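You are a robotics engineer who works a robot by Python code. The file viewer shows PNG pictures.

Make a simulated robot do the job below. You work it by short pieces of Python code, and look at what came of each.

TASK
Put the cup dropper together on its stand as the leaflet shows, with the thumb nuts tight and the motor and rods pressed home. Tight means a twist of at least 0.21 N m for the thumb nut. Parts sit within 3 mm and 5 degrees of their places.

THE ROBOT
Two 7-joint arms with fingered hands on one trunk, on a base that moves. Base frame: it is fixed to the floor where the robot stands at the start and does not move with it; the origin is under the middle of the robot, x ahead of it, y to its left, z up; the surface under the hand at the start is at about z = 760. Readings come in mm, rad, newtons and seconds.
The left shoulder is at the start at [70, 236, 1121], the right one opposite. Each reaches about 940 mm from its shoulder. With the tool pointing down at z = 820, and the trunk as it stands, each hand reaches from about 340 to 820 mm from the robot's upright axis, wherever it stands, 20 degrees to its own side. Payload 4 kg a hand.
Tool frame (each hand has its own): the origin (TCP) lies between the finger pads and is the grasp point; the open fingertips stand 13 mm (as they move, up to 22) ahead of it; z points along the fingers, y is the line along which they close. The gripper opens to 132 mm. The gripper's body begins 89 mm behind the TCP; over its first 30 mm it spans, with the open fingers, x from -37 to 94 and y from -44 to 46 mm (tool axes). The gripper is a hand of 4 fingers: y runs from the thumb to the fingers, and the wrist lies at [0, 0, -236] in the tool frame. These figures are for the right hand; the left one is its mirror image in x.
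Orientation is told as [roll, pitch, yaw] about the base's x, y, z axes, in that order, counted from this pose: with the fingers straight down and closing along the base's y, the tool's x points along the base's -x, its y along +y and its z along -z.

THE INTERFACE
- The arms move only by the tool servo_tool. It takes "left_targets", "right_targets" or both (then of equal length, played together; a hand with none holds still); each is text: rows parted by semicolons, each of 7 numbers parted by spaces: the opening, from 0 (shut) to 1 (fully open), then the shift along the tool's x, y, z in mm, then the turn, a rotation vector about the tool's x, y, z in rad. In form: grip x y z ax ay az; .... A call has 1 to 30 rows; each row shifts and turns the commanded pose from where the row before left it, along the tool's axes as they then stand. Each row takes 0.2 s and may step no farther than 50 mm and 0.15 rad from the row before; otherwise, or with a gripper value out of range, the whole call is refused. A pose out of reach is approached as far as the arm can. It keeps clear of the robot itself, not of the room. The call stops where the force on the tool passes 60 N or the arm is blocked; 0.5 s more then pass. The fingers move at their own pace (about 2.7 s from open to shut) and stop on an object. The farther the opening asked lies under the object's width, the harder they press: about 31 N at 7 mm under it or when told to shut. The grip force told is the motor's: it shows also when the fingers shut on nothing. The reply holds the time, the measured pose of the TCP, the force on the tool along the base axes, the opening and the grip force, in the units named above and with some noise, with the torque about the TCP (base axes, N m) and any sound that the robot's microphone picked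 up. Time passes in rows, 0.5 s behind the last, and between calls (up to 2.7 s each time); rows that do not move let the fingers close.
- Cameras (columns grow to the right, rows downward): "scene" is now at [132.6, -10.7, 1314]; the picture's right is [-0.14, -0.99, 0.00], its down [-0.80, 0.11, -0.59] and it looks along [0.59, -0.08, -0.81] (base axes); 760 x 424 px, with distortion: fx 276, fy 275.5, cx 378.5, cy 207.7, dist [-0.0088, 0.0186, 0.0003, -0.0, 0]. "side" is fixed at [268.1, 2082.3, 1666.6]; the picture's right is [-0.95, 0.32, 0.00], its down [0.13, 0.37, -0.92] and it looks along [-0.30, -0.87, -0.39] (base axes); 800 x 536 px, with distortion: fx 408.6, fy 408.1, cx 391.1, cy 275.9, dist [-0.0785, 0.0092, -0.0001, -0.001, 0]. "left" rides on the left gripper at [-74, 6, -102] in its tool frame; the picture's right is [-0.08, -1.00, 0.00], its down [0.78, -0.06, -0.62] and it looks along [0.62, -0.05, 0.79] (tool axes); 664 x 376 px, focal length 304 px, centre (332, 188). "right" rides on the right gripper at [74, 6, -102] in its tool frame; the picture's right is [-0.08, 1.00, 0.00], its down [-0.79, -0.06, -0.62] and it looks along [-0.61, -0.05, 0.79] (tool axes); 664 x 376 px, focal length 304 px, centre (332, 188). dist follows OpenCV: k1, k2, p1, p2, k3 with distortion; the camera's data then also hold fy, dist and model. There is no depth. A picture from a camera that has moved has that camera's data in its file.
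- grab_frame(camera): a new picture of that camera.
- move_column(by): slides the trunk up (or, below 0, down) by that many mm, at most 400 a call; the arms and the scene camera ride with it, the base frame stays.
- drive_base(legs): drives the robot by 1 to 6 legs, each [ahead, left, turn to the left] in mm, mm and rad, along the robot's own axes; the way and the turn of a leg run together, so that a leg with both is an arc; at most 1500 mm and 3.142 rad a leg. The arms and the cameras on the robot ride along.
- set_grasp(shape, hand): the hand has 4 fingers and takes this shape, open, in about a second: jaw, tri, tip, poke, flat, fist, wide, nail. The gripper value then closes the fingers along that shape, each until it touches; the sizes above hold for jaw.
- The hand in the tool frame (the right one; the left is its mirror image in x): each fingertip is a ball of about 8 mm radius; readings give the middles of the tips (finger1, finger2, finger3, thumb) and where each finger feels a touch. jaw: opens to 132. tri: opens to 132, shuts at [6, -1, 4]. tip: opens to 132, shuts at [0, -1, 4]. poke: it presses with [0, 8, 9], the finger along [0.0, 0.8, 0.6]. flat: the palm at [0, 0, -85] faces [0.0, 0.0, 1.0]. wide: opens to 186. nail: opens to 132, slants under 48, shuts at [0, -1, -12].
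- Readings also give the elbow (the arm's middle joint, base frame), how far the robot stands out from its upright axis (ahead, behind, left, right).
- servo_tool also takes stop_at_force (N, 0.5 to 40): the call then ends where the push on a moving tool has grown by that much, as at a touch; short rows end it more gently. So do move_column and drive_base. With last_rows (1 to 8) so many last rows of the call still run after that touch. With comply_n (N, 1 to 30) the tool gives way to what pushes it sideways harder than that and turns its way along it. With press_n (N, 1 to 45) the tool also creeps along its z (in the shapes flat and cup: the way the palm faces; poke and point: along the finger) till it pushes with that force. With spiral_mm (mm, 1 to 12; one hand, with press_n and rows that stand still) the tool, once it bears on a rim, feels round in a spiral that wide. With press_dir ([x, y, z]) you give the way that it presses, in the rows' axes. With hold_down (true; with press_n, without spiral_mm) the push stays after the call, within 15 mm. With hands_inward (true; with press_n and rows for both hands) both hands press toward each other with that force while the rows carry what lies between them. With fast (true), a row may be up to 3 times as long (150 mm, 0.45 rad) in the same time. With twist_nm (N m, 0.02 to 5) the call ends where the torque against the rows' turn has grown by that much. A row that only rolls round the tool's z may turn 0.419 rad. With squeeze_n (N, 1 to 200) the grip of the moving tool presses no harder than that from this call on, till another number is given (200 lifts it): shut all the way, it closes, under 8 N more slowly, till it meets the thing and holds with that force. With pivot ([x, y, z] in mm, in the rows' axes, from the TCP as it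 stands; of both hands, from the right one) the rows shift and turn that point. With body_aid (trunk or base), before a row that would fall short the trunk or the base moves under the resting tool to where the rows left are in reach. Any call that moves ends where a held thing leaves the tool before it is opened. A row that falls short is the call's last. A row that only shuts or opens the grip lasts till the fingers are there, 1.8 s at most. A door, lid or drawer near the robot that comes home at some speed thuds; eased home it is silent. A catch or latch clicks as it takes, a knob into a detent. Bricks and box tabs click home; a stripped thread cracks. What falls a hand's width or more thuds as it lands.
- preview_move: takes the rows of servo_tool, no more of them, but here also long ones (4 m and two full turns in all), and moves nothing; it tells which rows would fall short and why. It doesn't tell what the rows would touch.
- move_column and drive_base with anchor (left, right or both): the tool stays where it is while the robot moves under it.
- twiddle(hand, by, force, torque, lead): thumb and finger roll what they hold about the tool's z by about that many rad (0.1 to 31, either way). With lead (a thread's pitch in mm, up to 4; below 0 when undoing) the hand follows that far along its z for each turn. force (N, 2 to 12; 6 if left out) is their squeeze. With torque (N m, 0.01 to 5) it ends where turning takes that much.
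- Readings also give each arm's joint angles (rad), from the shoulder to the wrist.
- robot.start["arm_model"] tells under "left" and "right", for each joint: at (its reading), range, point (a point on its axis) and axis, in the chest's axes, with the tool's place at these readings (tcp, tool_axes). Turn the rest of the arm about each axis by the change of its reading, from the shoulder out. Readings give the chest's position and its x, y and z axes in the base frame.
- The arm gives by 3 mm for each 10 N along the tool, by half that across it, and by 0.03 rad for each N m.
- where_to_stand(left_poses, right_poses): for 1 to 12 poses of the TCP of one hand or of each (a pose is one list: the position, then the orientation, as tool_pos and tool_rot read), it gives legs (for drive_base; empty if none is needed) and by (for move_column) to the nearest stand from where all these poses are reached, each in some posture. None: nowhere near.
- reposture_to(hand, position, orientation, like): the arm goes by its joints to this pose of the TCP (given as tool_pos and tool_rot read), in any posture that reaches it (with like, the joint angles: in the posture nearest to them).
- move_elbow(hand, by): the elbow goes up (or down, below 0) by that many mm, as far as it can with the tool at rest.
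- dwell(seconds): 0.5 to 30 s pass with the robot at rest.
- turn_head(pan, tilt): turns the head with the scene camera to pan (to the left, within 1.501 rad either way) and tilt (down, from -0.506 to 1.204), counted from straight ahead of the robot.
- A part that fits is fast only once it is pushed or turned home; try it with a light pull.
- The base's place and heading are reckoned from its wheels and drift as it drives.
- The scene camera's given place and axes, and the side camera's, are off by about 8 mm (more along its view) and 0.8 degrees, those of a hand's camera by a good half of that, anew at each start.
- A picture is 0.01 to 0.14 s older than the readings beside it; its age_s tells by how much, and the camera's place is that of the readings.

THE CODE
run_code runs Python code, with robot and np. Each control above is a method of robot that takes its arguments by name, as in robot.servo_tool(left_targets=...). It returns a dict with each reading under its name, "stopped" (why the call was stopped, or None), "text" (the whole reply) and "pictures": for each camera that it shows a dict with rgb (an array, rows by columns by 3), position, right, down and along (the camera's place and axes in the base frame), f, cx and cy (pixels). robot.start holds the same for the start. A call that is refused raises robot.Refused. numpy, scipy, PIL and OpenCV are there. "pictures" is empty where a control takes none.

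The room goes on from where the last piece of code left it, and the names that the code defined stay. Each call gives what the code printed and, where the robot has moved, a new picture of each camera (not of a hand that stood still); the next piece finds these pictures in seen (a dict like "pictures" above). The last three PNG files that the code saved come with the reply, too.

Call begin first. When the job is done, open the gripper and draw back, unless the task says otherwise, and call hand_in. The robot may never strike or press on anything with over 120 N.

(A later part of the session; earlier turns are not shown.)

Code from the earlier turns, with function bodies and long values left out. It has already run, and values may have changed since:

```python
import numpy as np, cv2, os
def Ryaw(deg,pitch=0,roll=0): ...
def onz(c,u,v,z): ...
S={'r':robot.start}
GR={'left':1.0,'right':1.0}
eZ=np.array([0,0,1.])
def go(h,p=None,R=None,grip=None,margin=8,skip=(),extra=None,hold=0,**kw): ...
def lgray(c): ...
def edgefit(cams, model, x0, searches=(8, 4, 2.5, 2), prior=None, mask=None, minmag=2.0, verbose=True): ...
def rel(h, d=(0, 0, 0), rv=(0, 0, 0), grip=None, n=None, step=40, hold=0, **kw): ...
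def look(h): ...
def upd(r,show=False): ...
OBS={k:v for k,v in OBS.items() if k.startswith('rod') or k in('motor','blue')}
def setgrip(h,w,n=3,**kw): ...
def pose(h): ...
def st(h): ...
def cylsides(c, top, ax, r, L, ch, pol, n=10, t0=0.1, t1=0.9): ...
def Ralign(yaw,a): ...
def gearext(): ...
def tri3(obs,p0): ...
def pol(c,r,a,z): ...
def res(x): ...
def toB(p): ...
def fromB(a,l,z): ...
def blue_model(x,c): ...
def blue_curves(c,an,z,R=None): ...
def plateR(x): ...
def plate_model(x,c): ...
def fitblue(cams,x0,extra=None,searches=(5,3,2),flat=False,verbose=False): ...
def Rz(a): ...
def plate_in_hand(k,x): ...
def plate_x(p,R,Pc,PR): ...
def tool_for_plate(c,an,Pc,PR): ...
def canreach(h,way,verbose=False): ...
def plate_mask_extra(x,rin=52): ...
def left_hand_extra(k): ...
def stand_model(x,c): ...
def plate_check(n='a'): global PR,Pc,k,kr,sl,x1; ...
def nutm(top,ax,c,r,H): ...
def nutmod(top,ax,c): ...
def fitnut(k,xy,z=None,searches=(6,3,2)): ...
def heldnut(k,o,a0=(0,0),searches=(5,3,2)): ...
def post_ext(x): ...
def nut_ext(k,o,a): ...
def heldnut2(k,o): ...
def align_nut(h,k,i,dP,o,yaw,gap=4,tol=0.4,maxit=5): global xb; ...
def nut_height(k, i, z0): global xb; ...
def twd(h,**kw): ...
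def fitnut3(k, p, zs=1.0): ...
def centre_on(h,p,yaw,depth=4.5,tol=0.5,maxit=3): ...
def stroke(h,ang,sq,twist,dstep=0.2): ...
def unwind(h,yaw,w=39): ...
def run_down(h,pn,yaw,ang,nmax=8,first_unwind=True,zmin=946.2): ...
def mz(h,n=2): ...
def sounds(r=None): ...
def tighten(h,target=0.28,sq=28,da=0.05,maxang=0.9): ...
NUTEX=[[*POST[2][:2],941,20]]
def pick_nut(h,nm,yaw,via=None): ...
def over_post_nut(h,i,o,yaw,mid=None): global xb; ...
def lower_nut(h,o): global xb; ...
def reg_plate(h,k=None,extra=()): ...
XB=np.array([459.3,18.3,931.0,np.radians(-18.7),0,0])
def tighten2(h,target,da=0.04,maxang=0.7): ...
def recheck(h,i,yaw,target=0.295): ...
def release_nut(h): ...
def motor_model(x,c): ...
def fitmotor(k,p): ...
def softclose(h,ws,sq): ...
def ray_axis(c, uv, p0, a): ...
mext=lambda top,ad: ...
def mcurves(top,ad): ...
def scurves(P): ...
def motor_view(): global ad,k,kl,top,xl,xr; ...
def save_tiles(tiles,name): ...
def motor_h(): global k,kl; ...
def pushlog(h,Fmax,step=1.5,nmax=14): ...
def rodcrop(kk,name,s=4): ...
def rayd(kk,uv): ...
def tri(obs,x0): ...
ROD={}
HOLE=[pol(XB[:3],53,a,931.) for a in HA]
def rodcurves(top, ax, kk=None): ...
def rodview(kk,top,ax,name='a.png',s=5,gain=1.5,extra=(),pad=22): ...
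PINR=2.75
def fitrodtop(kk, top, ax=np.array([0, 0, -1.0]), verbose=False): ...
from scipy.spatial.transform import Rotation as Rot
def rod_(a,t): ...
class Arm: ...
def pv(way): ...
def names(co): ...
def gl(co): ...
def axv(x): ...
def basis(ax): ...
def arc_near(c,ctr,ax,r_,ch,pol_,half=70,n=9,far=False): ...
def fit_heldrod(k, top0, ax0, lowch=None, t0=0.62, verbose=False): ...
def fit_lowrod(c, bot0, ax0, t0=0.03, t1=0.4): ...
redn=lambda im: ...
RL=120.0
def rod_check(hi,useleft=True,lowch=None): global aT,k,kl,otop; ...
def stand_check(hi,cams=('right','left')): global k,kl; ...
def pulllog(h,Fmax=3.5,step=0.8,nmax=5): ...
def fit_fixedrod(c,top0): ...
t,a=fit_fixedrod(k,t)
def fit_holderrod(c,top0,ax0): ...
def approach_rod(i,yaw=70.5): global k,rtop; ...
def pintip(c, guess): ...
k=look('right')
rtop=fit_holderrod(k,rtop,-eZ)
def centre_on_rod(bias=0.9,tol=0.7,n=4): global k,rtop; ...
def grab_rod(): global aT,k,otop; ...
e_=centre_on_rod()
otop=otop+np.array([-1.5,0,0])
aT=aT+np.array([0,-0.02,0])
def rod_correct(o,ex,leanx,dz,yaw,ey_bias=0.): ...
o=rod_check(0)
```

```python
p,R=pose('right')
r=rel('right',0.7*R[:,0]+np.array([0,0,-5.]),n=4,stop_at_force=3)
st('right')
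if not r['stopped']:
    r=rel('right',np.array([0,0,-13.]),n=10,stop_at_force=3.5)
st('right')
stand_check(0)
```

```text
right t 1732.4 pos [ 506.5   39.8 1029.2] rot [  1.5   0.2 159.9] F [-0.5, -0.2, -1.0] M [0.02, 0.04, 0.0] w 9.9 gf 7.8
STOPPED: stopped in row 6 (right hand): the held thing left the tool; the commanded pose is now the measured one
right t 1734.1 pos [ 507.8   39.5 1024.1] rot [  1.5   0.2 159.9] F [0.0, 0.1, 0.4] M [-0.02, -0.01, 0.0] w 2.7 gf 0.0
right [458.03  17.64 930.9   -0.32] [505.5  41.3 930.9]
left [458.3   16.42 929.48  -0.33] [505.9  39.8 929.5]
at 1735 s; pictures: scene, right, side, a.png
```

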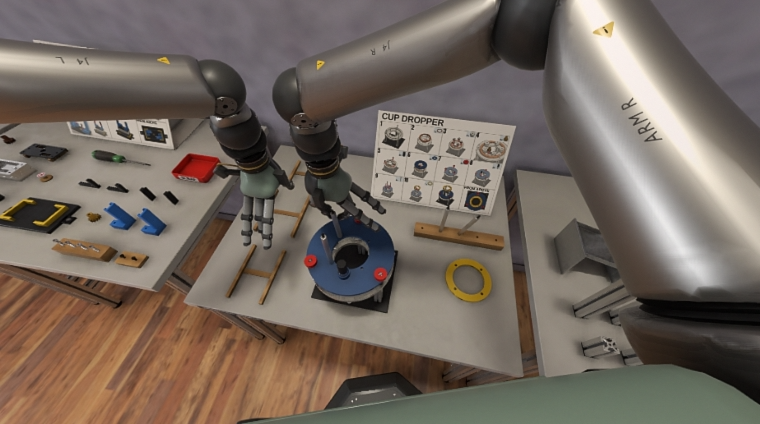

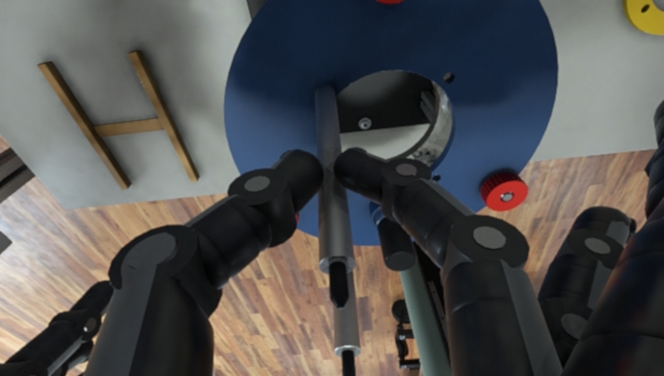

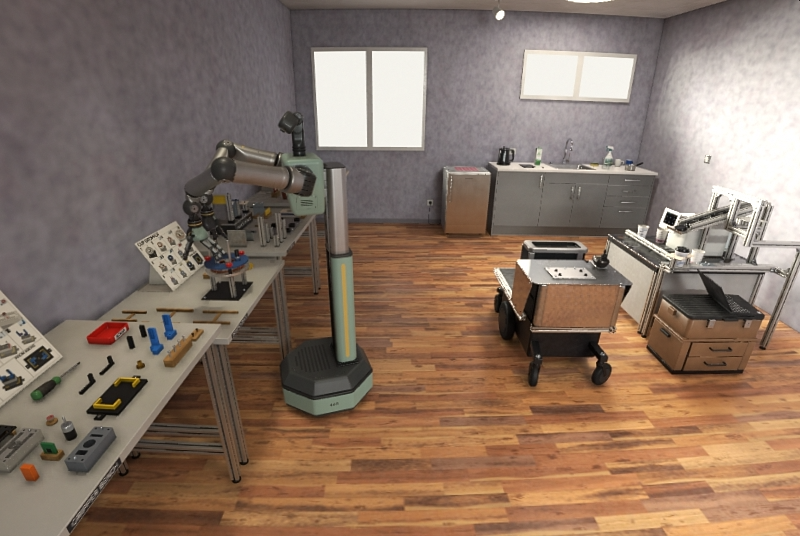

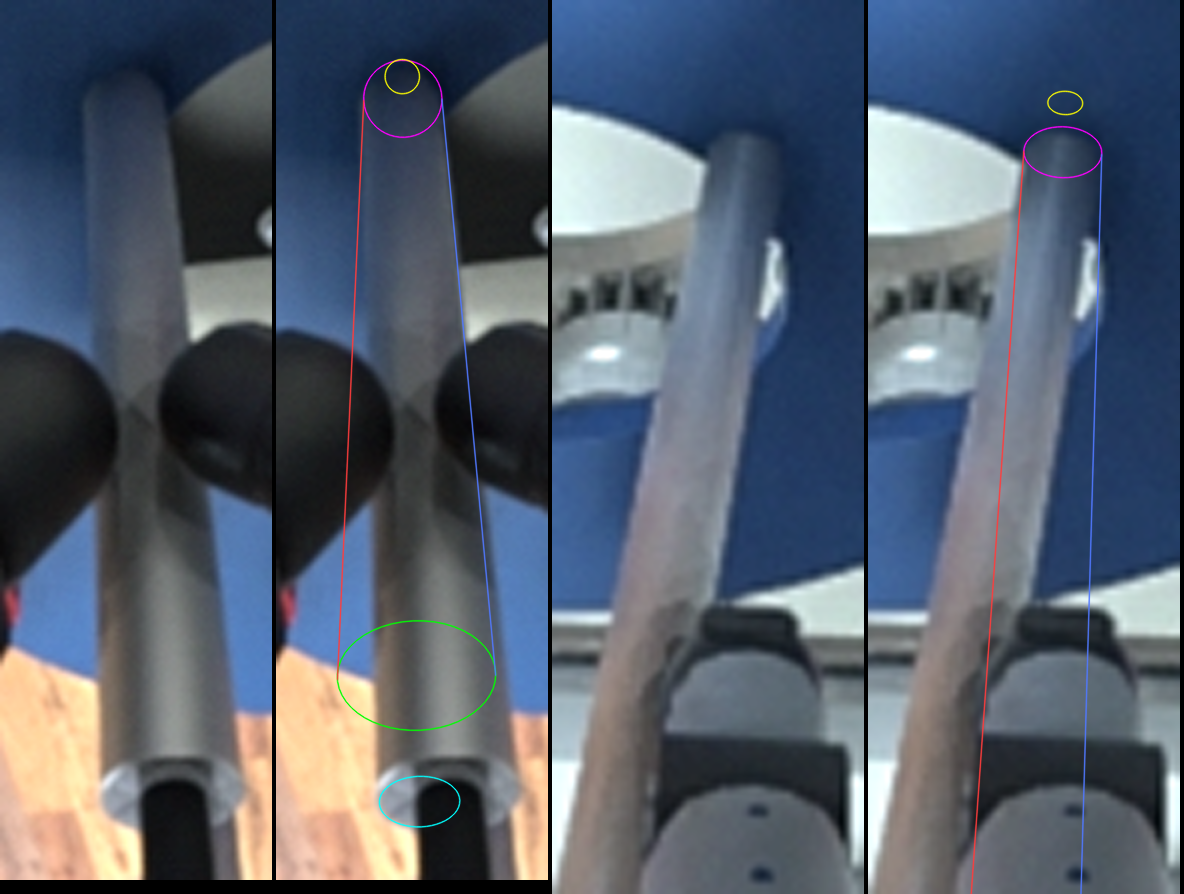

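```python
setgrip('right',32,3)
st('right')
k=look('right'); p,R=pose('right')
xb=fitblue([k],XB,extra=NUTEX,flat=True); h=pol(xb[:3],53,xb[3]+np.radians(45),xb[2])
def fit_lean(c,foot,t0):
    def geo(x):
        d=np.array([x[0],x[1],1.]); d/=np.linalg.norm(d); return foot+d*RL,-d
    def mod(x,cc):
        t,a=geo(x)
        out=cylsides(cc,t-a*10,a,PINR,10,lgray,1,8,0.0,0.55); out.append(arc_near(cc,t,a,PINR,lgray,1,60,7)); return out
    d=t0-foot
    x=edgefit([c],mod,d[:2]/d[2],(6,4,2),None,None,2.0,False)
    return geo(x)
g0=onz(k,(338,266),h[2]+119.5)
t,a=fit_lean(k,h+np.array([0,0,.5]),g0)
print('lean deg',np.degrees(np.arccos(-a[2])),'top in tool',R.T@(t-p),'axis',R.T@a, 'at pinch',R.T@(t+a*36-p))
rodview(k,t,a,s=4,pad=30)
```

```text
right t 1736.5 pos [ 507.9   39.4 1024.1] rot [  1.5   0.2 159.9] F [-0.6, 0.1, -0.1] M [0.0, -0.02, -0.04] w 30.7 gf 0.1
Traceback (most recent call last):
  File "code234", line 14, in <module>
    g0=onz(k,(338,266),h[2]+119.5)
TypeError: onz() missing 1 required positional argument: 'z'
at 1737 s; pictures: scene, right, side
```

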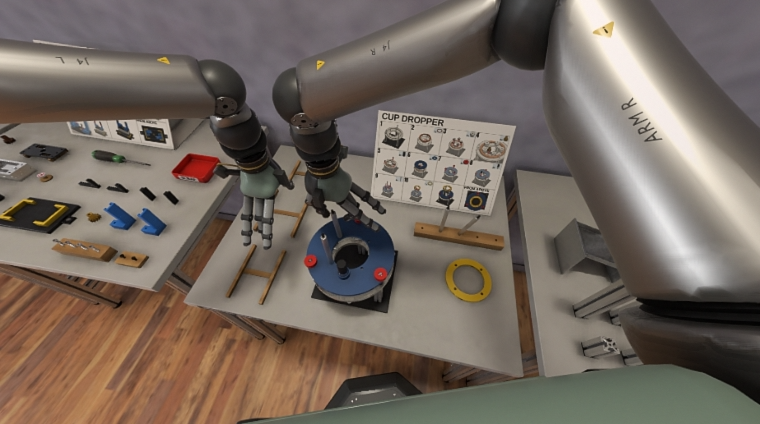

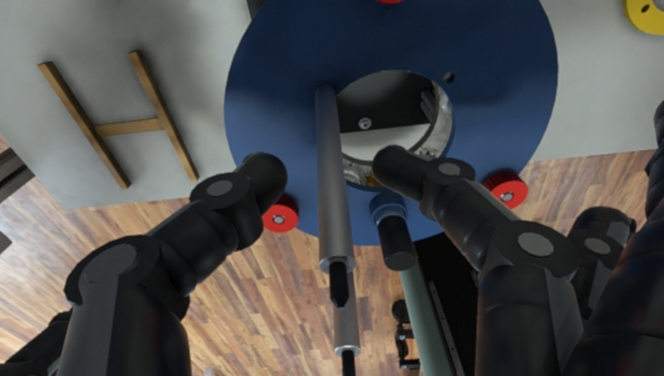

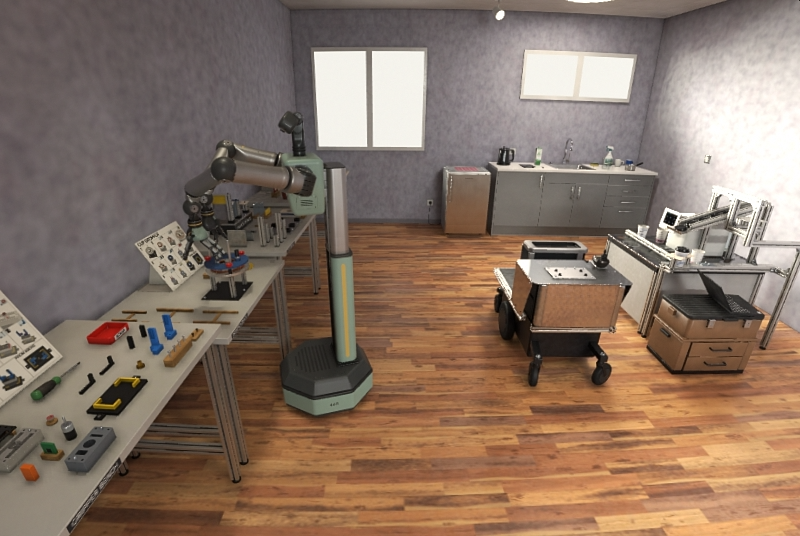

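```python
g0=onz(k,338,266,h[2]+119.5)
t,a=fit_lean(k,h+np.array([0,0,.5]),g0)
print('lean deg',np.degrees(np.arccos(-a[2])),'top in tool',R.T@(t-p),'axis',R.T@a, 'at pinch',R.T@(t+a*36-p))
# level the hand and centre it on the rod
Rn=Ryaw(160); pc=t+a*36
pn=pc-Rn@np.array([0,0,4.5])+0.9*R[:,0]
rel('right',pn-p,Rot.from_matrix(Rn@R.T).as_rotvec(),n=4,hold=2,stop_at_force=2.5)
k=look('right'); p,R=pose('right')
xb=fitblue([k],XB,extra=NUTEX,flat=True); h=pol(xb[:3],53,xb[3]+np.radians(45),xb[2])
t,a=fit_lean(k,h+np.array([0,0,.5]),t)
pc=t+a*((t[2]-(p[2]-4.5))/-a[2])
print('lean deg',np.degrees(np.arccos(-a[2])),'top in tool',R.T@(t-p),'at pinch',R.T@(pc-p))
st('right'); stand_check(0)
```

```text
lean deg 7.309380970876477 top in tool [-18.12   1.32 -26.3 ] axis [ 0.12 -0.04  0.99] at pinch [-13.67  -0.11   9.39]
lean deg 7.2430701324604465 top in tool [ -2.78   0.57 -31.18] at pinch [1.66 0.24 4.5 ]
right t 1738.8 pos [ 493.3   44.8 1019. ] rot [ -0.2   0.1 159.8] F [0.3, 0.1, -0.2] M [0.02, 0.06, 0.05] w 30.7 gf 0.0
right [457.49  17.83 930.65  -0.32] [505.   41.4 930.6]
left [458.37  16.53 929.56  -0.33] [506.   39.7 929.6]
at 1740 s; pictures: scene, right, side, a.png
```

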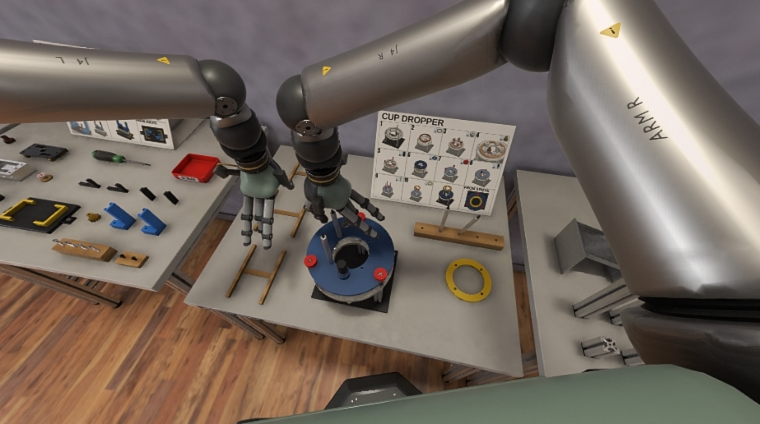

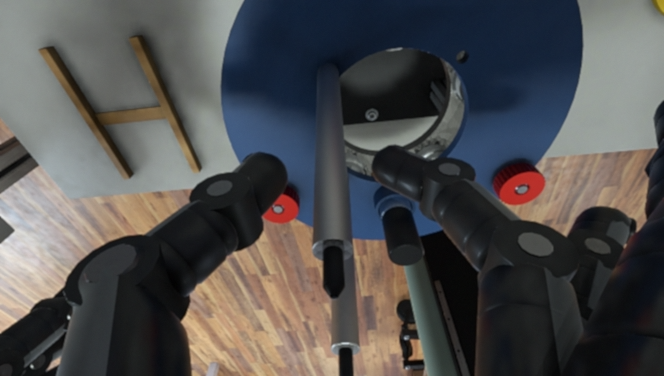

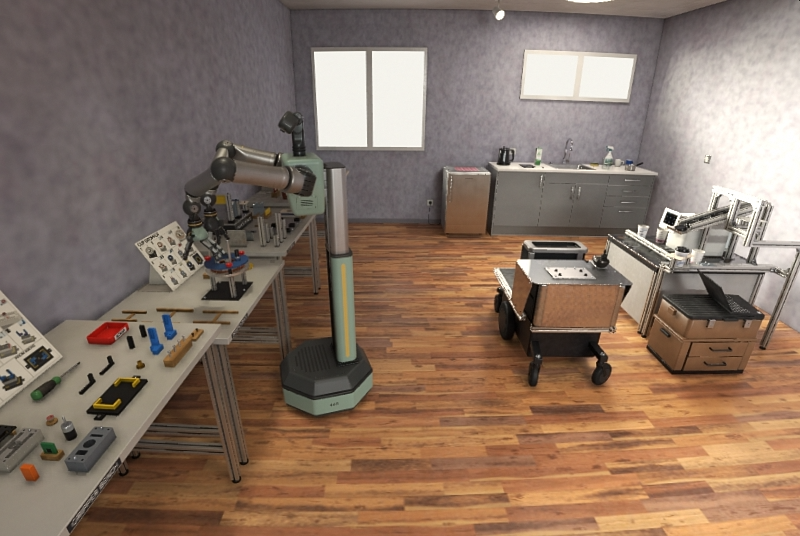

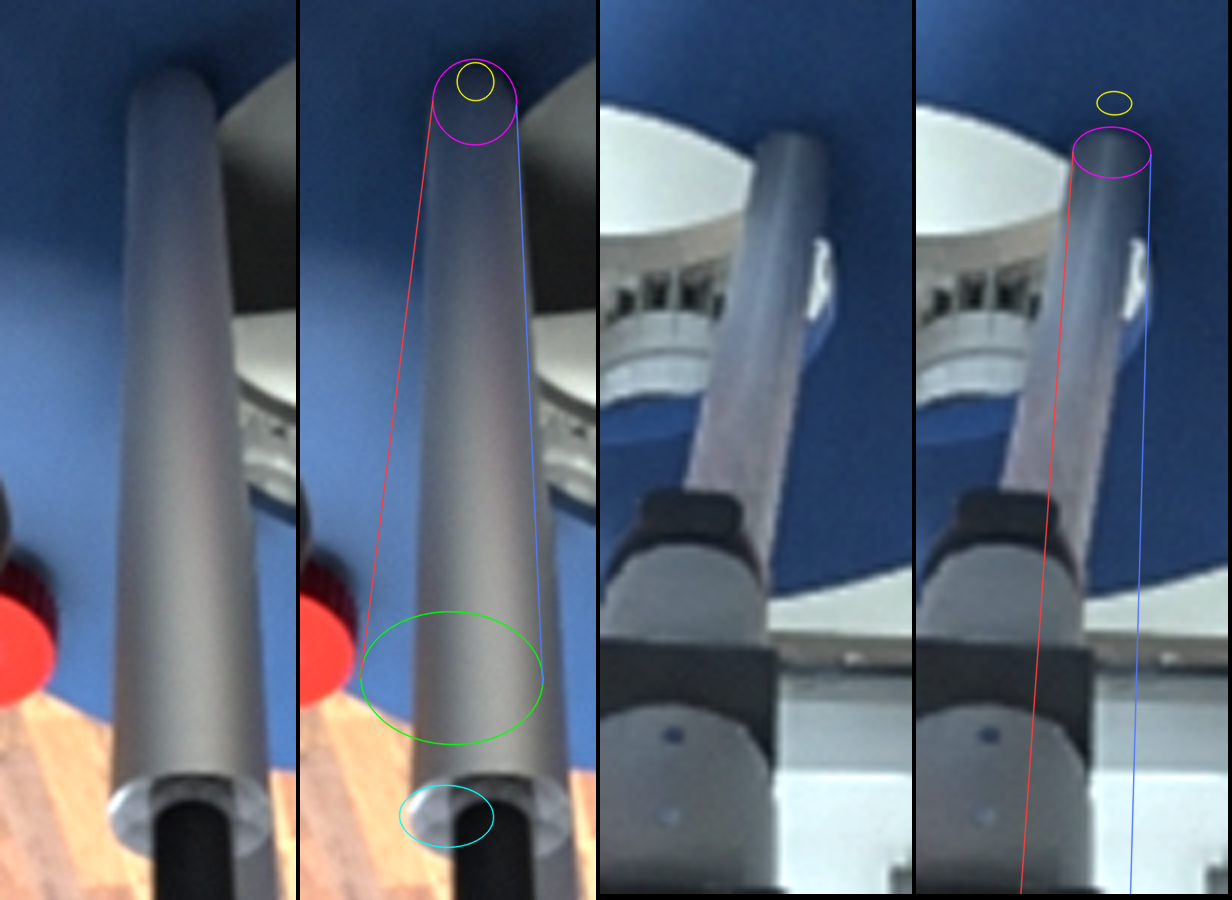

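```python
def centre_lean(hi,bias=0.9,tol=0.6,n=4,want=0.3):
    global k,t,a,h,pc
    for it in range(n+1):
        k=look('right'); p,R=pose('right')
        xb=fitblue([k],XB,extra=NUTEX,flat=True); h=pol(xb[:3],53,xb[3]+np.radians(45+90*hi),xb[2])
        t,a=fit_lean(k,h+np.array([0,0,.5]),t)
        pc=t+a*((t[2]-(p[2]-4.5))/-a[2]); e=R.T@(pc-p)+np.array([bias-want,-0.2,0]); print(' err',np.round(e[:2],2))
        if np.abs(e[:2]).max()<tol or it==n: break
        rel('right',0.7*(e[0]*R[:,0]+e[1]*R[:,1]),n=1,hold=2)
    return np.abs(e[:2]).max()
e_=centre_lean(0)
softclose('right',[20,13,9,4],7)
stand_check(0)
```

```text
err [ 2.12 -0.03]
 err [-1.19  0.09]
 err [0.07 0.02]
right t 1748.1 pos [ 495.6   44.7 1018.3] rot [ -0.2   0.1 159.8] F [0.3, -0.4, 0.3] M [0.04, -0.02, 0.01] w 8.1 gf 7.1
   touch [None, [1.9, 4.9, 3.9], None, [1.8, -5.2, 3.6]]
right [458.11  18.61 929.81  -0.33] [505.7  41.9 929.8]
left [458.37  16.5  929.7   -0.33] [505.9  40.  929.7]
at 1749 s; pictures: scene, right, side, a.png
```

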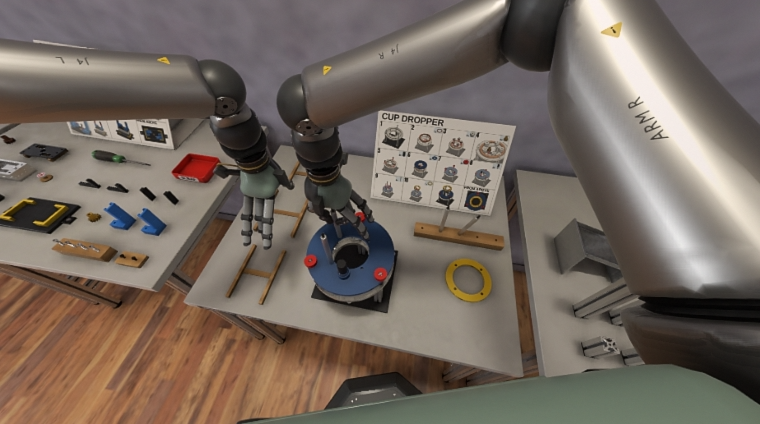

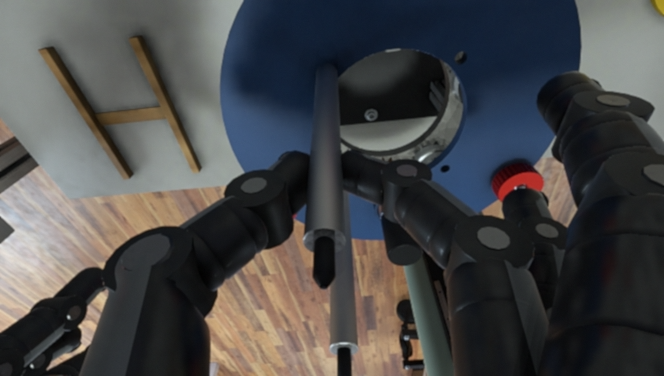

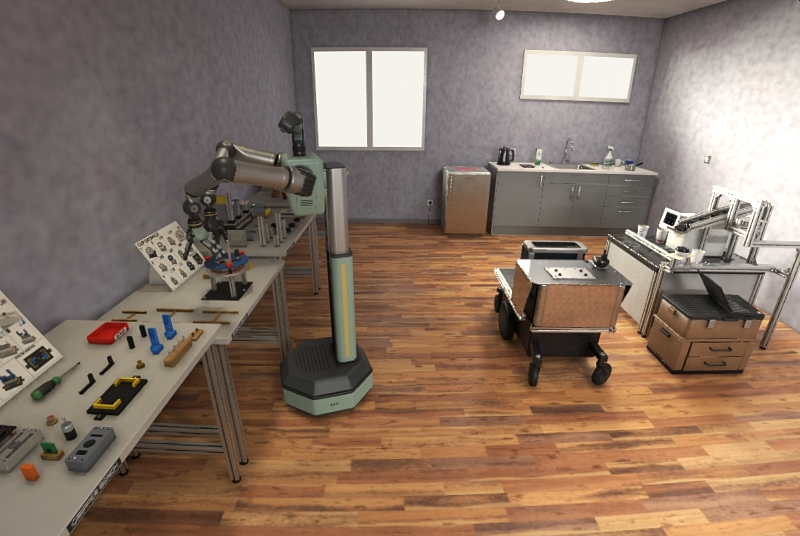

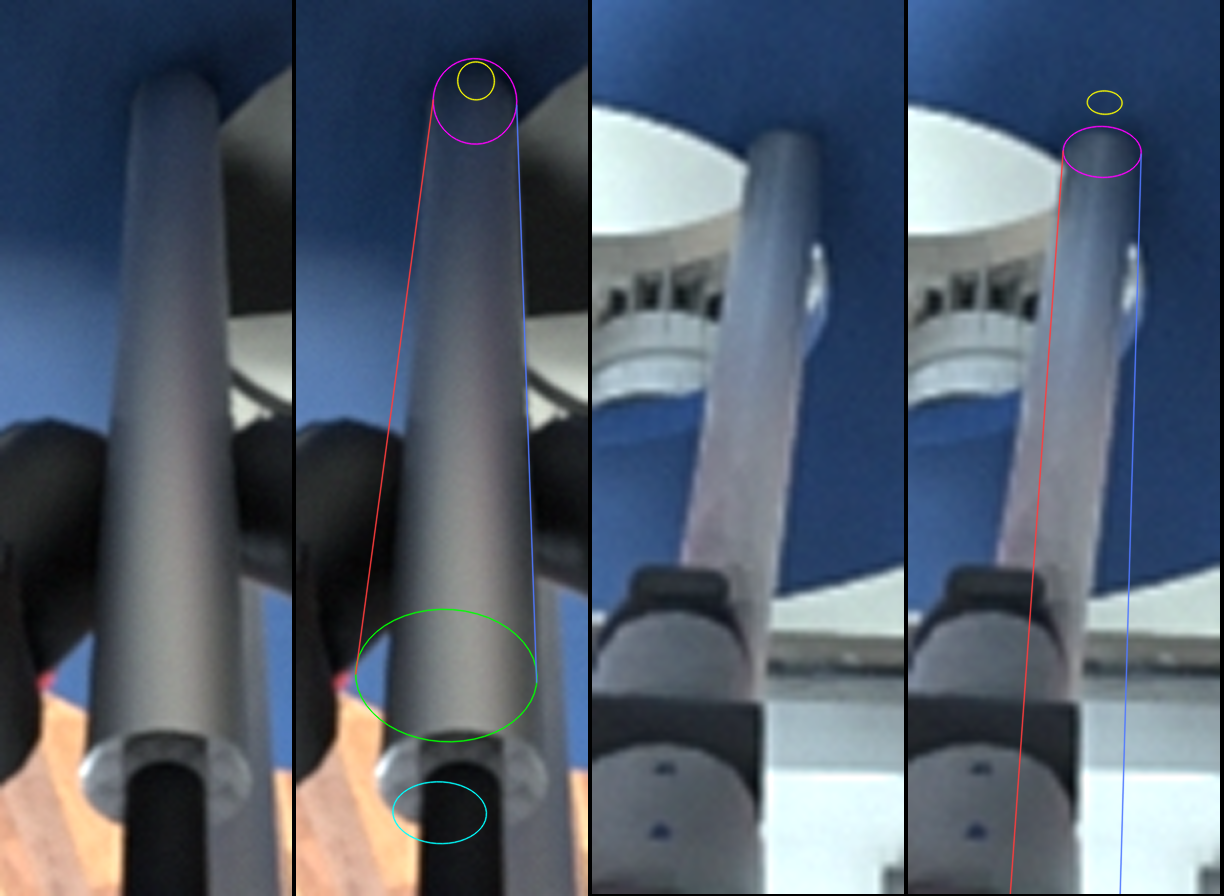

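```python
p,R=pose('right')
rel('right',5.5*R[:,0]-0.8*R[:,1],n=4,hold=1,stop_at_force=2.5)
st('right'); print(S['r'].get('right_touch'))
setgrip('right',30,4)
stand_check(0)
```

```text
right t 1750.3 pos [ 501.4   41.6 1019.7] rot [ -0.2  -0.  159.8] F [-0.2, 0.7, 1.9] M [0.01, 0.0, -0.04] w 7.8 gf 6.6
[None, [1.3, 4.2, 3.3], None, [1.8, -5.5, 2.2]]
right [458.13  18.27 930.33  -0.33] [505.6  41.8 930.3]
left [458.28  16.37 929.52  -0.34] [506.   39.3 929.5]
at 1754 s; pictures: scene, right, side, a.png
```

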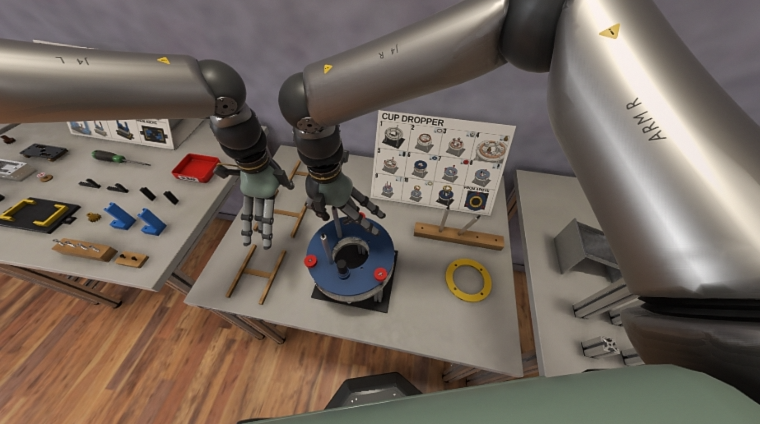

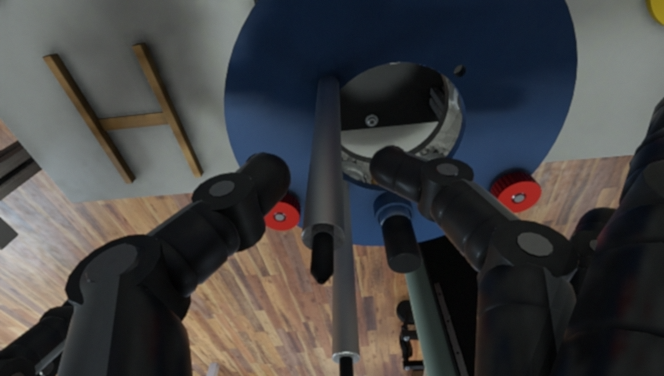

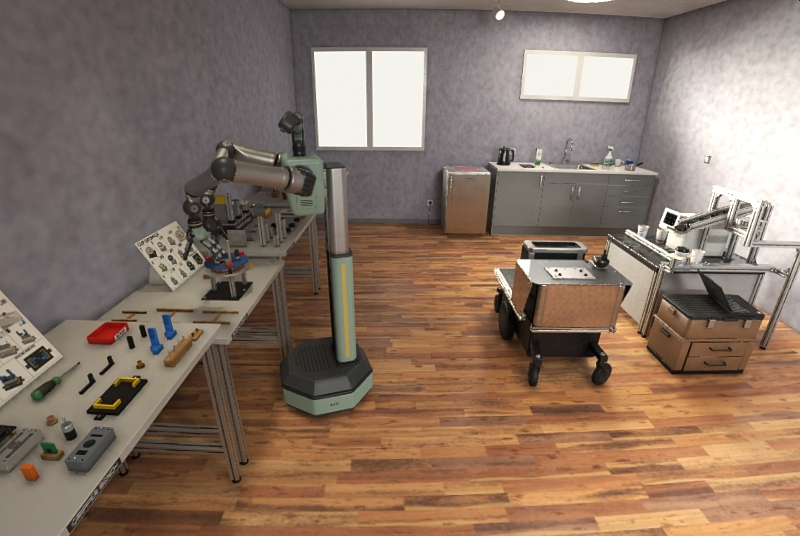

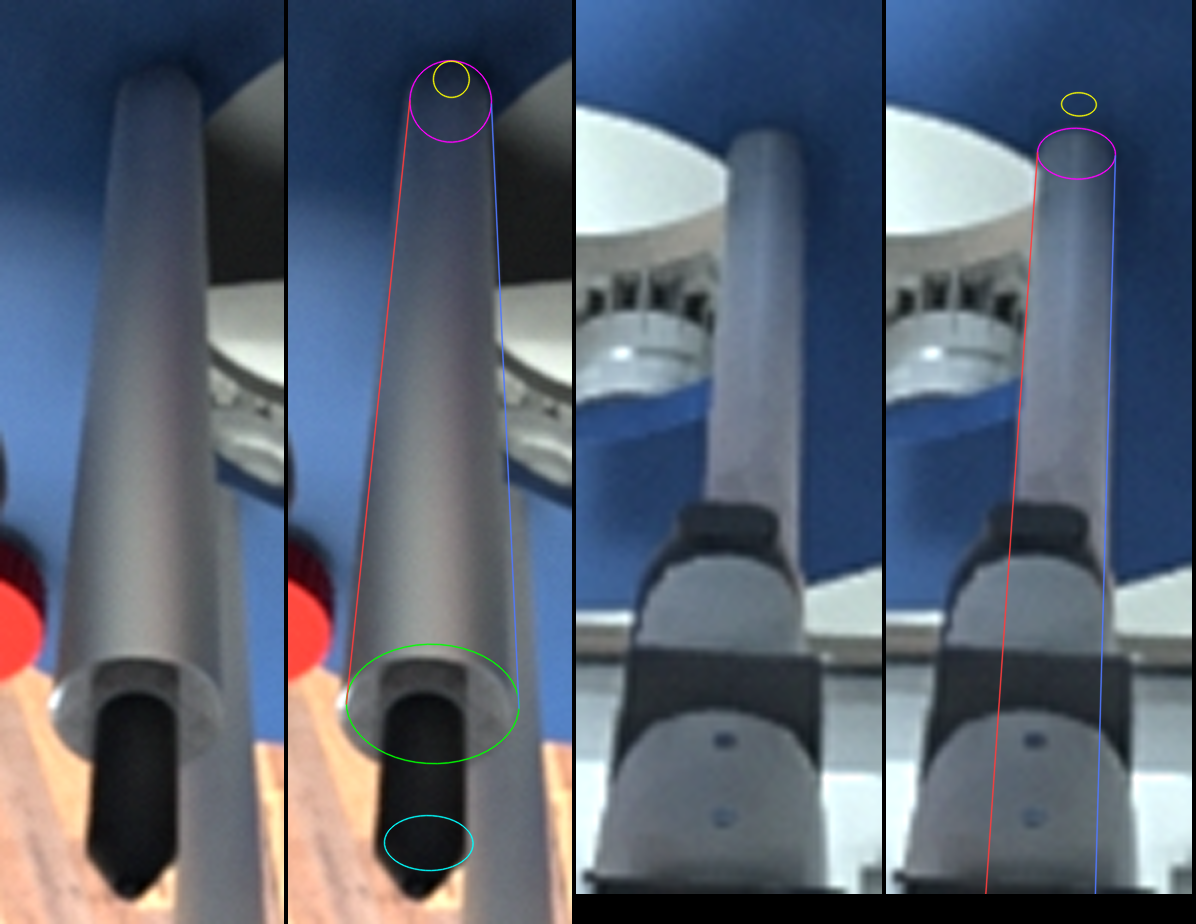

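```python
p,R=pose('right')
xb=fitblue([k],XB,extra=NUTEX,flat=True); h=pol(xb[:3],53,xb[3]+np.radians(45),xb[2])
t,a=fit_lean(k,h+np.array([0,0,.5]),h+eZ*120)
pc=t+a*((t[2]-(p[2]-4.5))/-a[2]); e=R.T@(pc-p); print(e,np.degrees(np.arccos(-a[2])),R.T@(t-p))
bias_=2.7-e[0]; print('bias',bias_)
e_=centre_lean(0,bias=bias_,want=0,tol=0.5,n=5)
st('right'); stand_check(0)
```

```text
[ 3.19 -1.76  4.51] 0.515334967341226 [  2.99  -2.05 -31.61]
bias -0.4865257412789208
 err [ 2.69 -1.97]
 err [0.58 0.25]
 err [0.44 0.39]
right t 1756.4 pos [ 504.9   42.3 1019. ] rot [ -0.2   0.1 159.8] F [0.2, -0.2, 0.7] M [0.01, 0.04, 0.02] w 30.7 gf 0.1
right [458.6   17.42 929.45  -0.33] [506.2  40.8 929.5]
left [458.3   16.33 929.52  -0.33] [506.   39.5 929.5]
at 1757 s; pictures: scene, side, a.png
```

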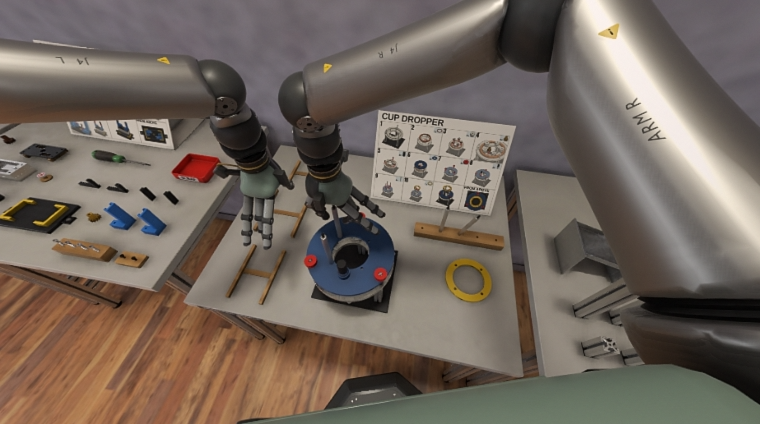

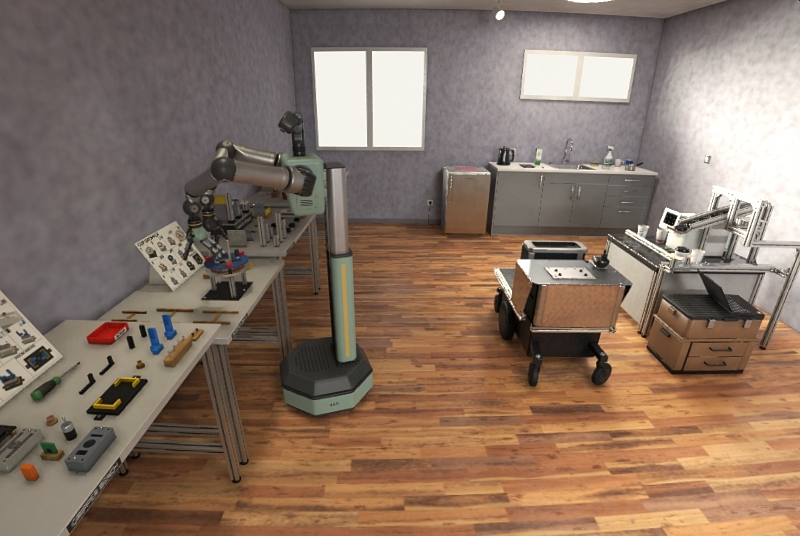

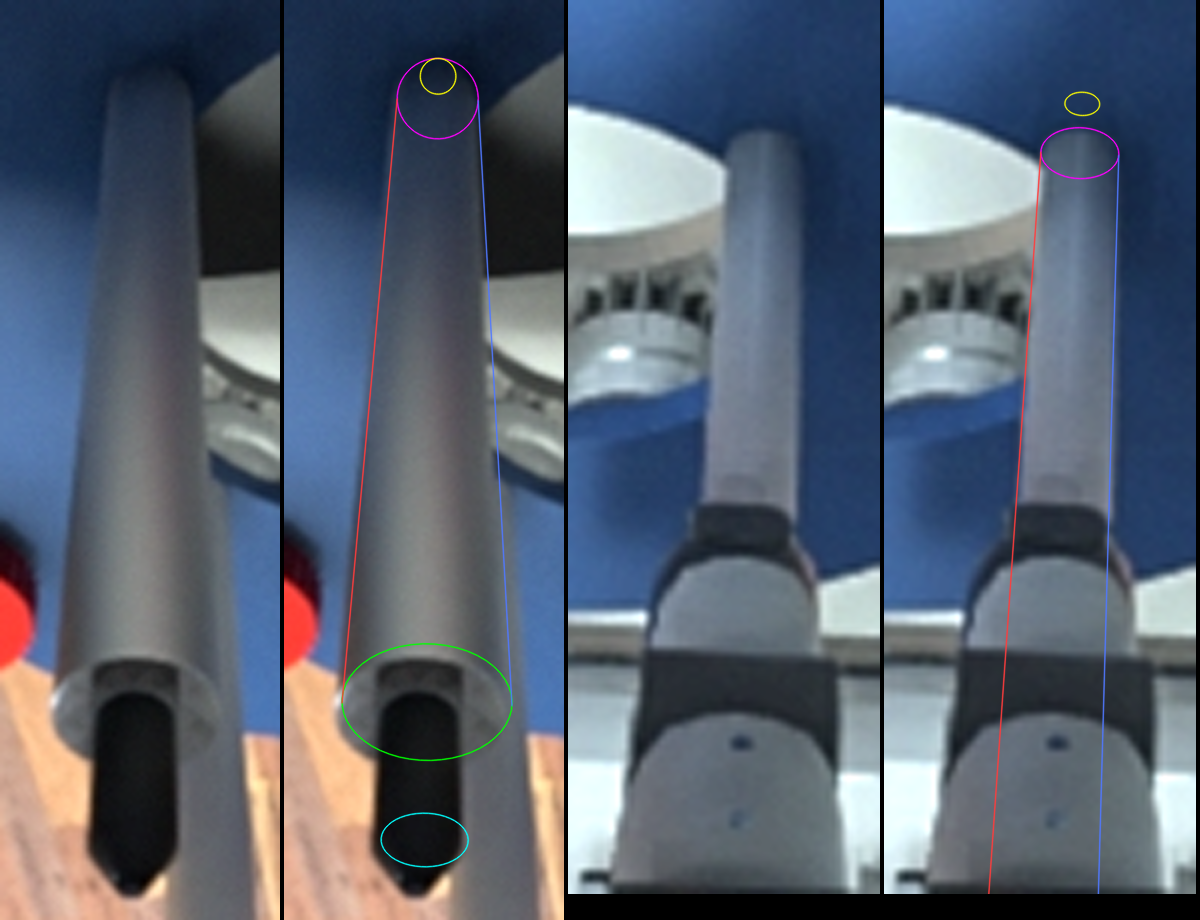

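```python
p,R=pose('right')
softclose('right',[20,13,9.5,6],10)
o=pushlog('right',9,1.0,7)
print(S['r'].get('right_touch'))
```

```text
right t 1762.4 pos [ 504.9   42.2 1018.9] rot [ -0.2   0.1 159.8] F [0.1, -0.9, -0.3] M [0.02, -0.02, -0.03] w 8.1 gf 7.3
   touch [None, [2.2, 5.5, 5.7], None, [2.1, -6.7, 3.4]]
0 p [ 505.    42.4 1018.6] F [-0.1 -0.2  1.2] M [-0.02, 0.01, 0.0] tips [ 0.4 10.6  4.7] [  0.  -13.3   3. ] w 8.1
  > heard: snap
1 p [ 503.3   42.6 1018. ] F [-1.  -1.2  2.6] M [-0.02, 0.02, 0.0] tips [ 0.4 10.6  4.7] [  0.4 -12.3   2.9] w 8.3
2 p [ 503.2   42.7 1017.7] F [-0.9 -0.9  3.9] M [-0.02, 0.02, -0.02] tips [-0.2 11.3  4.3] [  0.4 -12.3   2.9] w 8.6
3 p [ 504.1   42.9 1018.4] F [-2.  -0.8  5.2] M [-0.06, 0.0, 0.03] tips [-0.2 11.3  4.3] [  0.4 -12.3   2.9] w 9.2
4 p [ 504.2   43.  1018. ] F [-2.7 -0.7  7.6] M [-0.05, -0.01, -0.01] tips [-0.2 11.3  4.3] [ -0.2 -12.3   1.8] w 9.6
5 p [ 504.1   43.3 1016.7] F [-3.  -0.1  9.9] M [-0.05, 0.02, 0.0] tips [-0.2 11.3  4.3] [ -0.2 -12.3   1.8] w 10.1
[None, [1.6, 6.9, 4.3], None, [1.9, -4.9, 2.5]]
at 1767 s; pictures: scene, right, side
```

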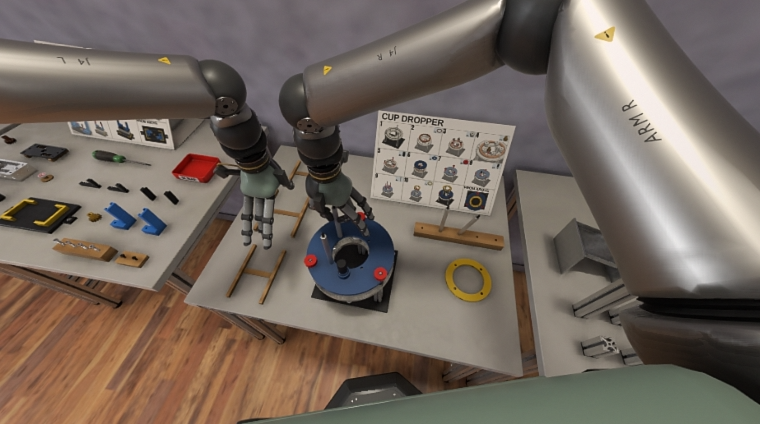

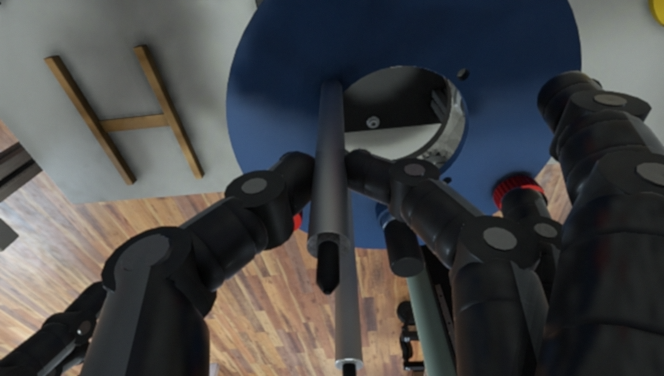

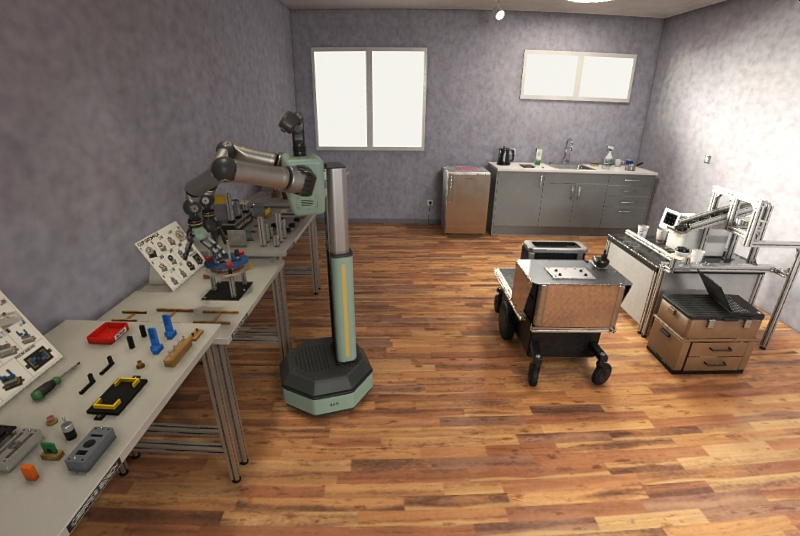

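```python
p,R=pose('right')
rel('right',np.array([0,0,3.0])+0.8*R[:,0],n=1)
pulllog('right',2.2,0.9,5)
o=pushlog('right',3,1.2,5)
setgrip('right',34,3)
st('right')
stand_check(0)
OBS['prod0']=(HOLE[0][:2].copy(),7,1066)
rel('right',np.array([0,0,80.]),n=6)
st('right')
```

```text
pull [ 502.6   42.5 1017.2] [-2.7, -0.09, 2.64] 10.0 10.8
pull [ 504.3   42.3 1017.5] [-2.55, -0.4, 0.24] 9.7 9.9
pull [ 504.3   42.3 1017.5] [-2.56, -0.27, 0.05] 9.7 9.7
pull [ 504.3   42.2 1017.9] [-2.43, -0.15, 0.34] 9.6 10.4
pull [ 504.3   42.2 1017.9] [-2.53, 0.18, -0.28] 9.4 10.0
0 p [ 504.3   42.2 1017.8] F [-2.7 -0.6 -0.2] M [0.0, 0.06, -0.01] tips [-0.2 11.3  4.3] [  0.  -11.6   2.7] w 9.4
1 p [ 504.3   42.2 1017.5] F [-3.2 -0.2  1. ] M [0.0, 0.03, 0.02] tips [-0.2 11.3  4.3] [  0.  -11.6   2.7] w 10.0
2 p [ 504.5   42.2 1017.4] F [-4.4 -0.3  1.9] M [-0.04, 0.03, -0.02] tips [-0.2 11.3  4.3] [  0.  -11.6   2.7] w 10.0
3 p [ 504.4   42.3 1017.1] F [-4.1 -0.3  3.8] M [-0.03, 0.03, 0.01] tips [-0.2 11.3  4.3] [  0.  -11.6   2.7] w 10.0
right t 1778.2 pos [ 504.6   42.5 1017.3] rot [ -0.2   0.1 159.8] F [0.8, -0.1, 0.2] M [0.03, 0.03, 0.03] w 34.7 gf 0.1
right [458.86  17.82 929.75  -0.33] [506.4  41.2 929.7]
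left [458.26  17.26 930.45  -0.33] [505.9  40.4 930.4]
right t 1780.8 pos [ 504.1   43.1 1096.6] rot [ -0.2   0.1 159.8] F [0.4, -0.8, -0.7] M [-0.01, 0.02, 0.01] w 34.7 gf 0.1
at 1781 s; pictures: scene, right, side, a.png
```

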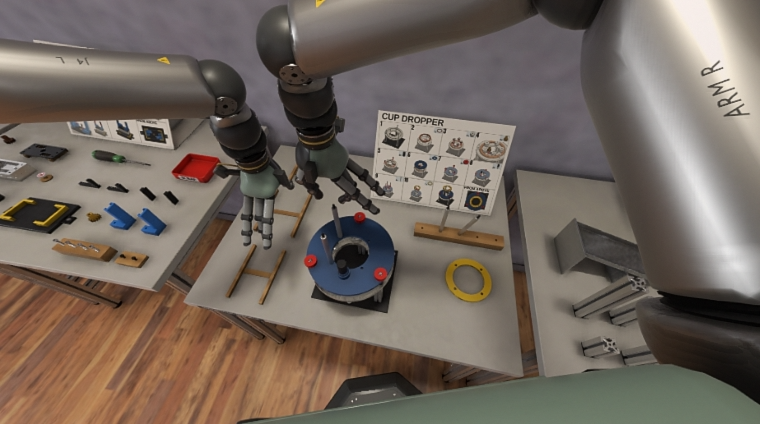

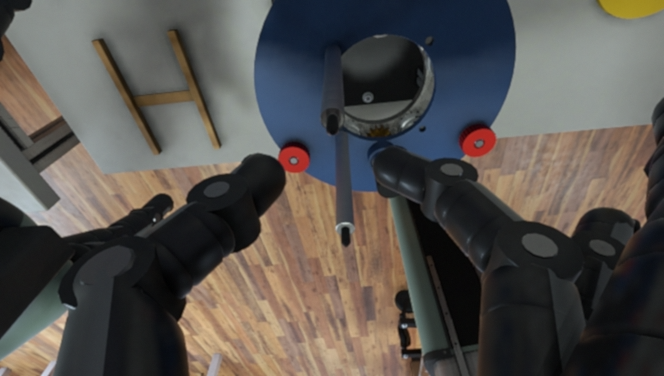

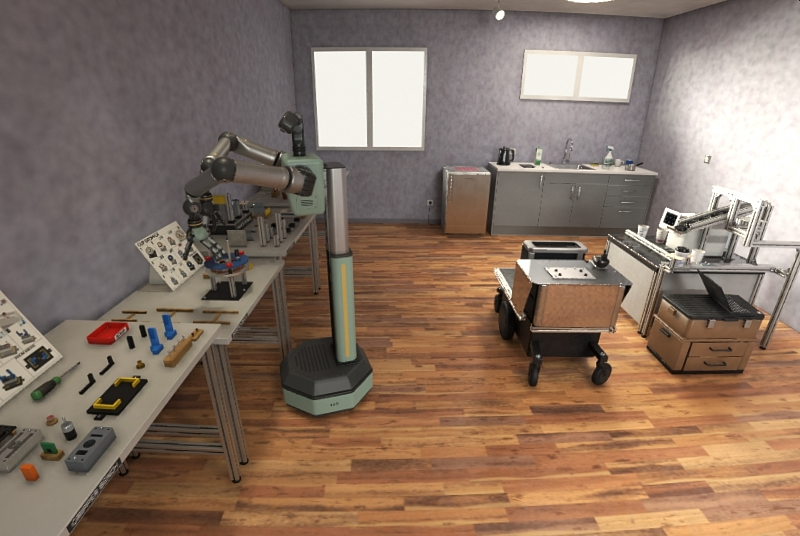

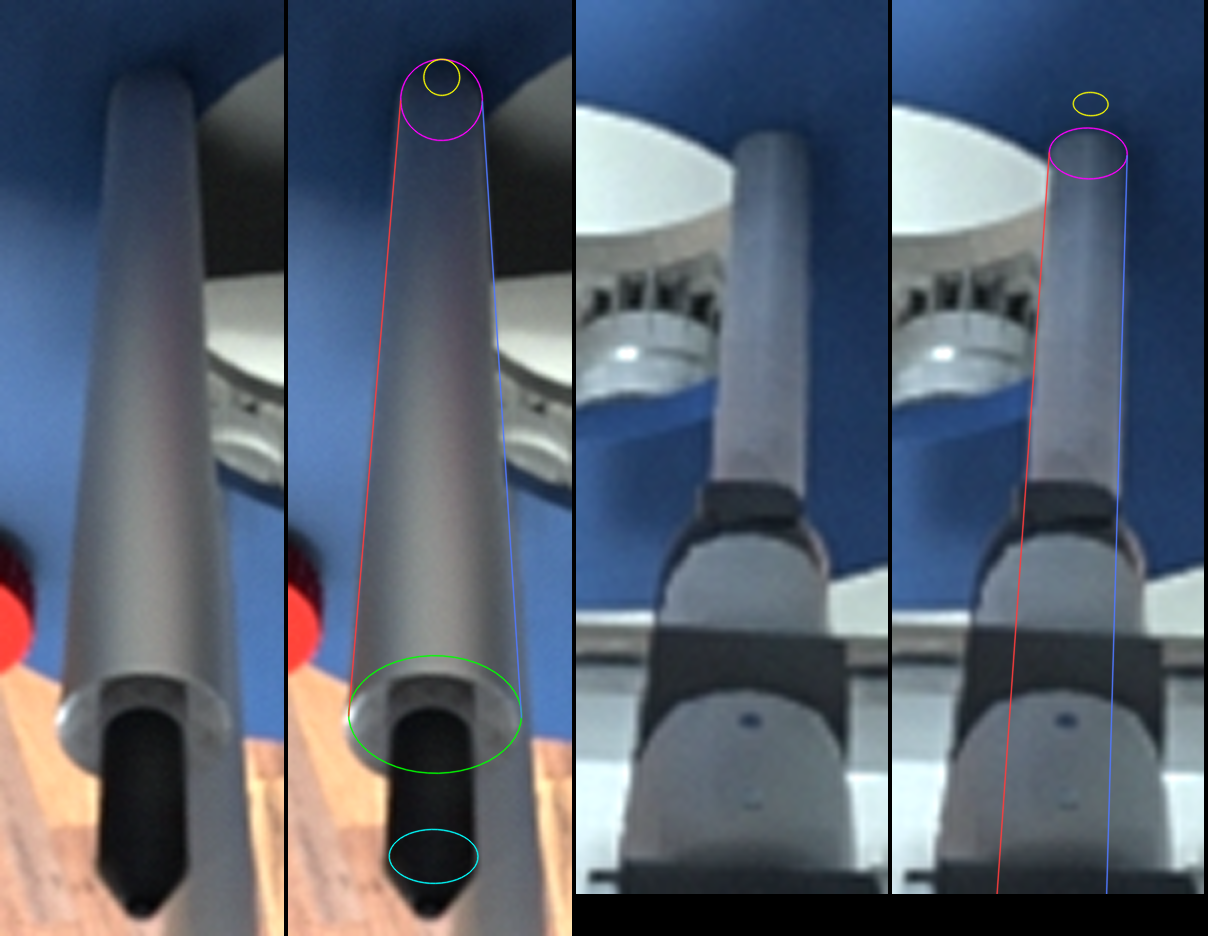

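```python
go('right',np.array([500,-110,1110.]),Ryaw(115))
go('right',ROD[0][1]+np.array([-10,-20,110.]),Ryaw(70.5))
upd(robot.set_grasp(shape='tri',hand='right')); GR['right']=1.0
for w in (36,20,12,6,0):
    setgrip('right',w,3); print(w,S['r']['right_gripper_width'],S['r']['right_fingertips'])
k=look('right')
```

```text
36 37.3 [[22.8, 25.1, 5.0], [-0.2, 26.7, 5.4], [-23.1, 98.0, -8.9], [0.2, -28.0, 3.6]]
20 19.1 [[23.0, 17.9, 5.4], [-0.4, 18.1, 5.3], [-23.4, 100.6, -10.3], [-0.1, -18.6, 4.1]]
12 12.3 [[22.8, 11.0, 4.1], [0.6, 11.2, 3.8], [-22.7, 101.0, -10.7], [0.5, -12.8, 2.4]]
6 4.2 [[23.2, 11.5, 5.9], [-0.3, 10.4, 5.1], [-22.4, 99.1, -8.7], [0.4, -12.8, 3.4]]
0 0.0 [[23.3, -2.8, 1.9], [-0.1, 7.1, 5.9], [-23.2, 86.3, 0.0], [0.9, -5.1, 2.7]]
at 1796 s; pictures: scene, right, side
```

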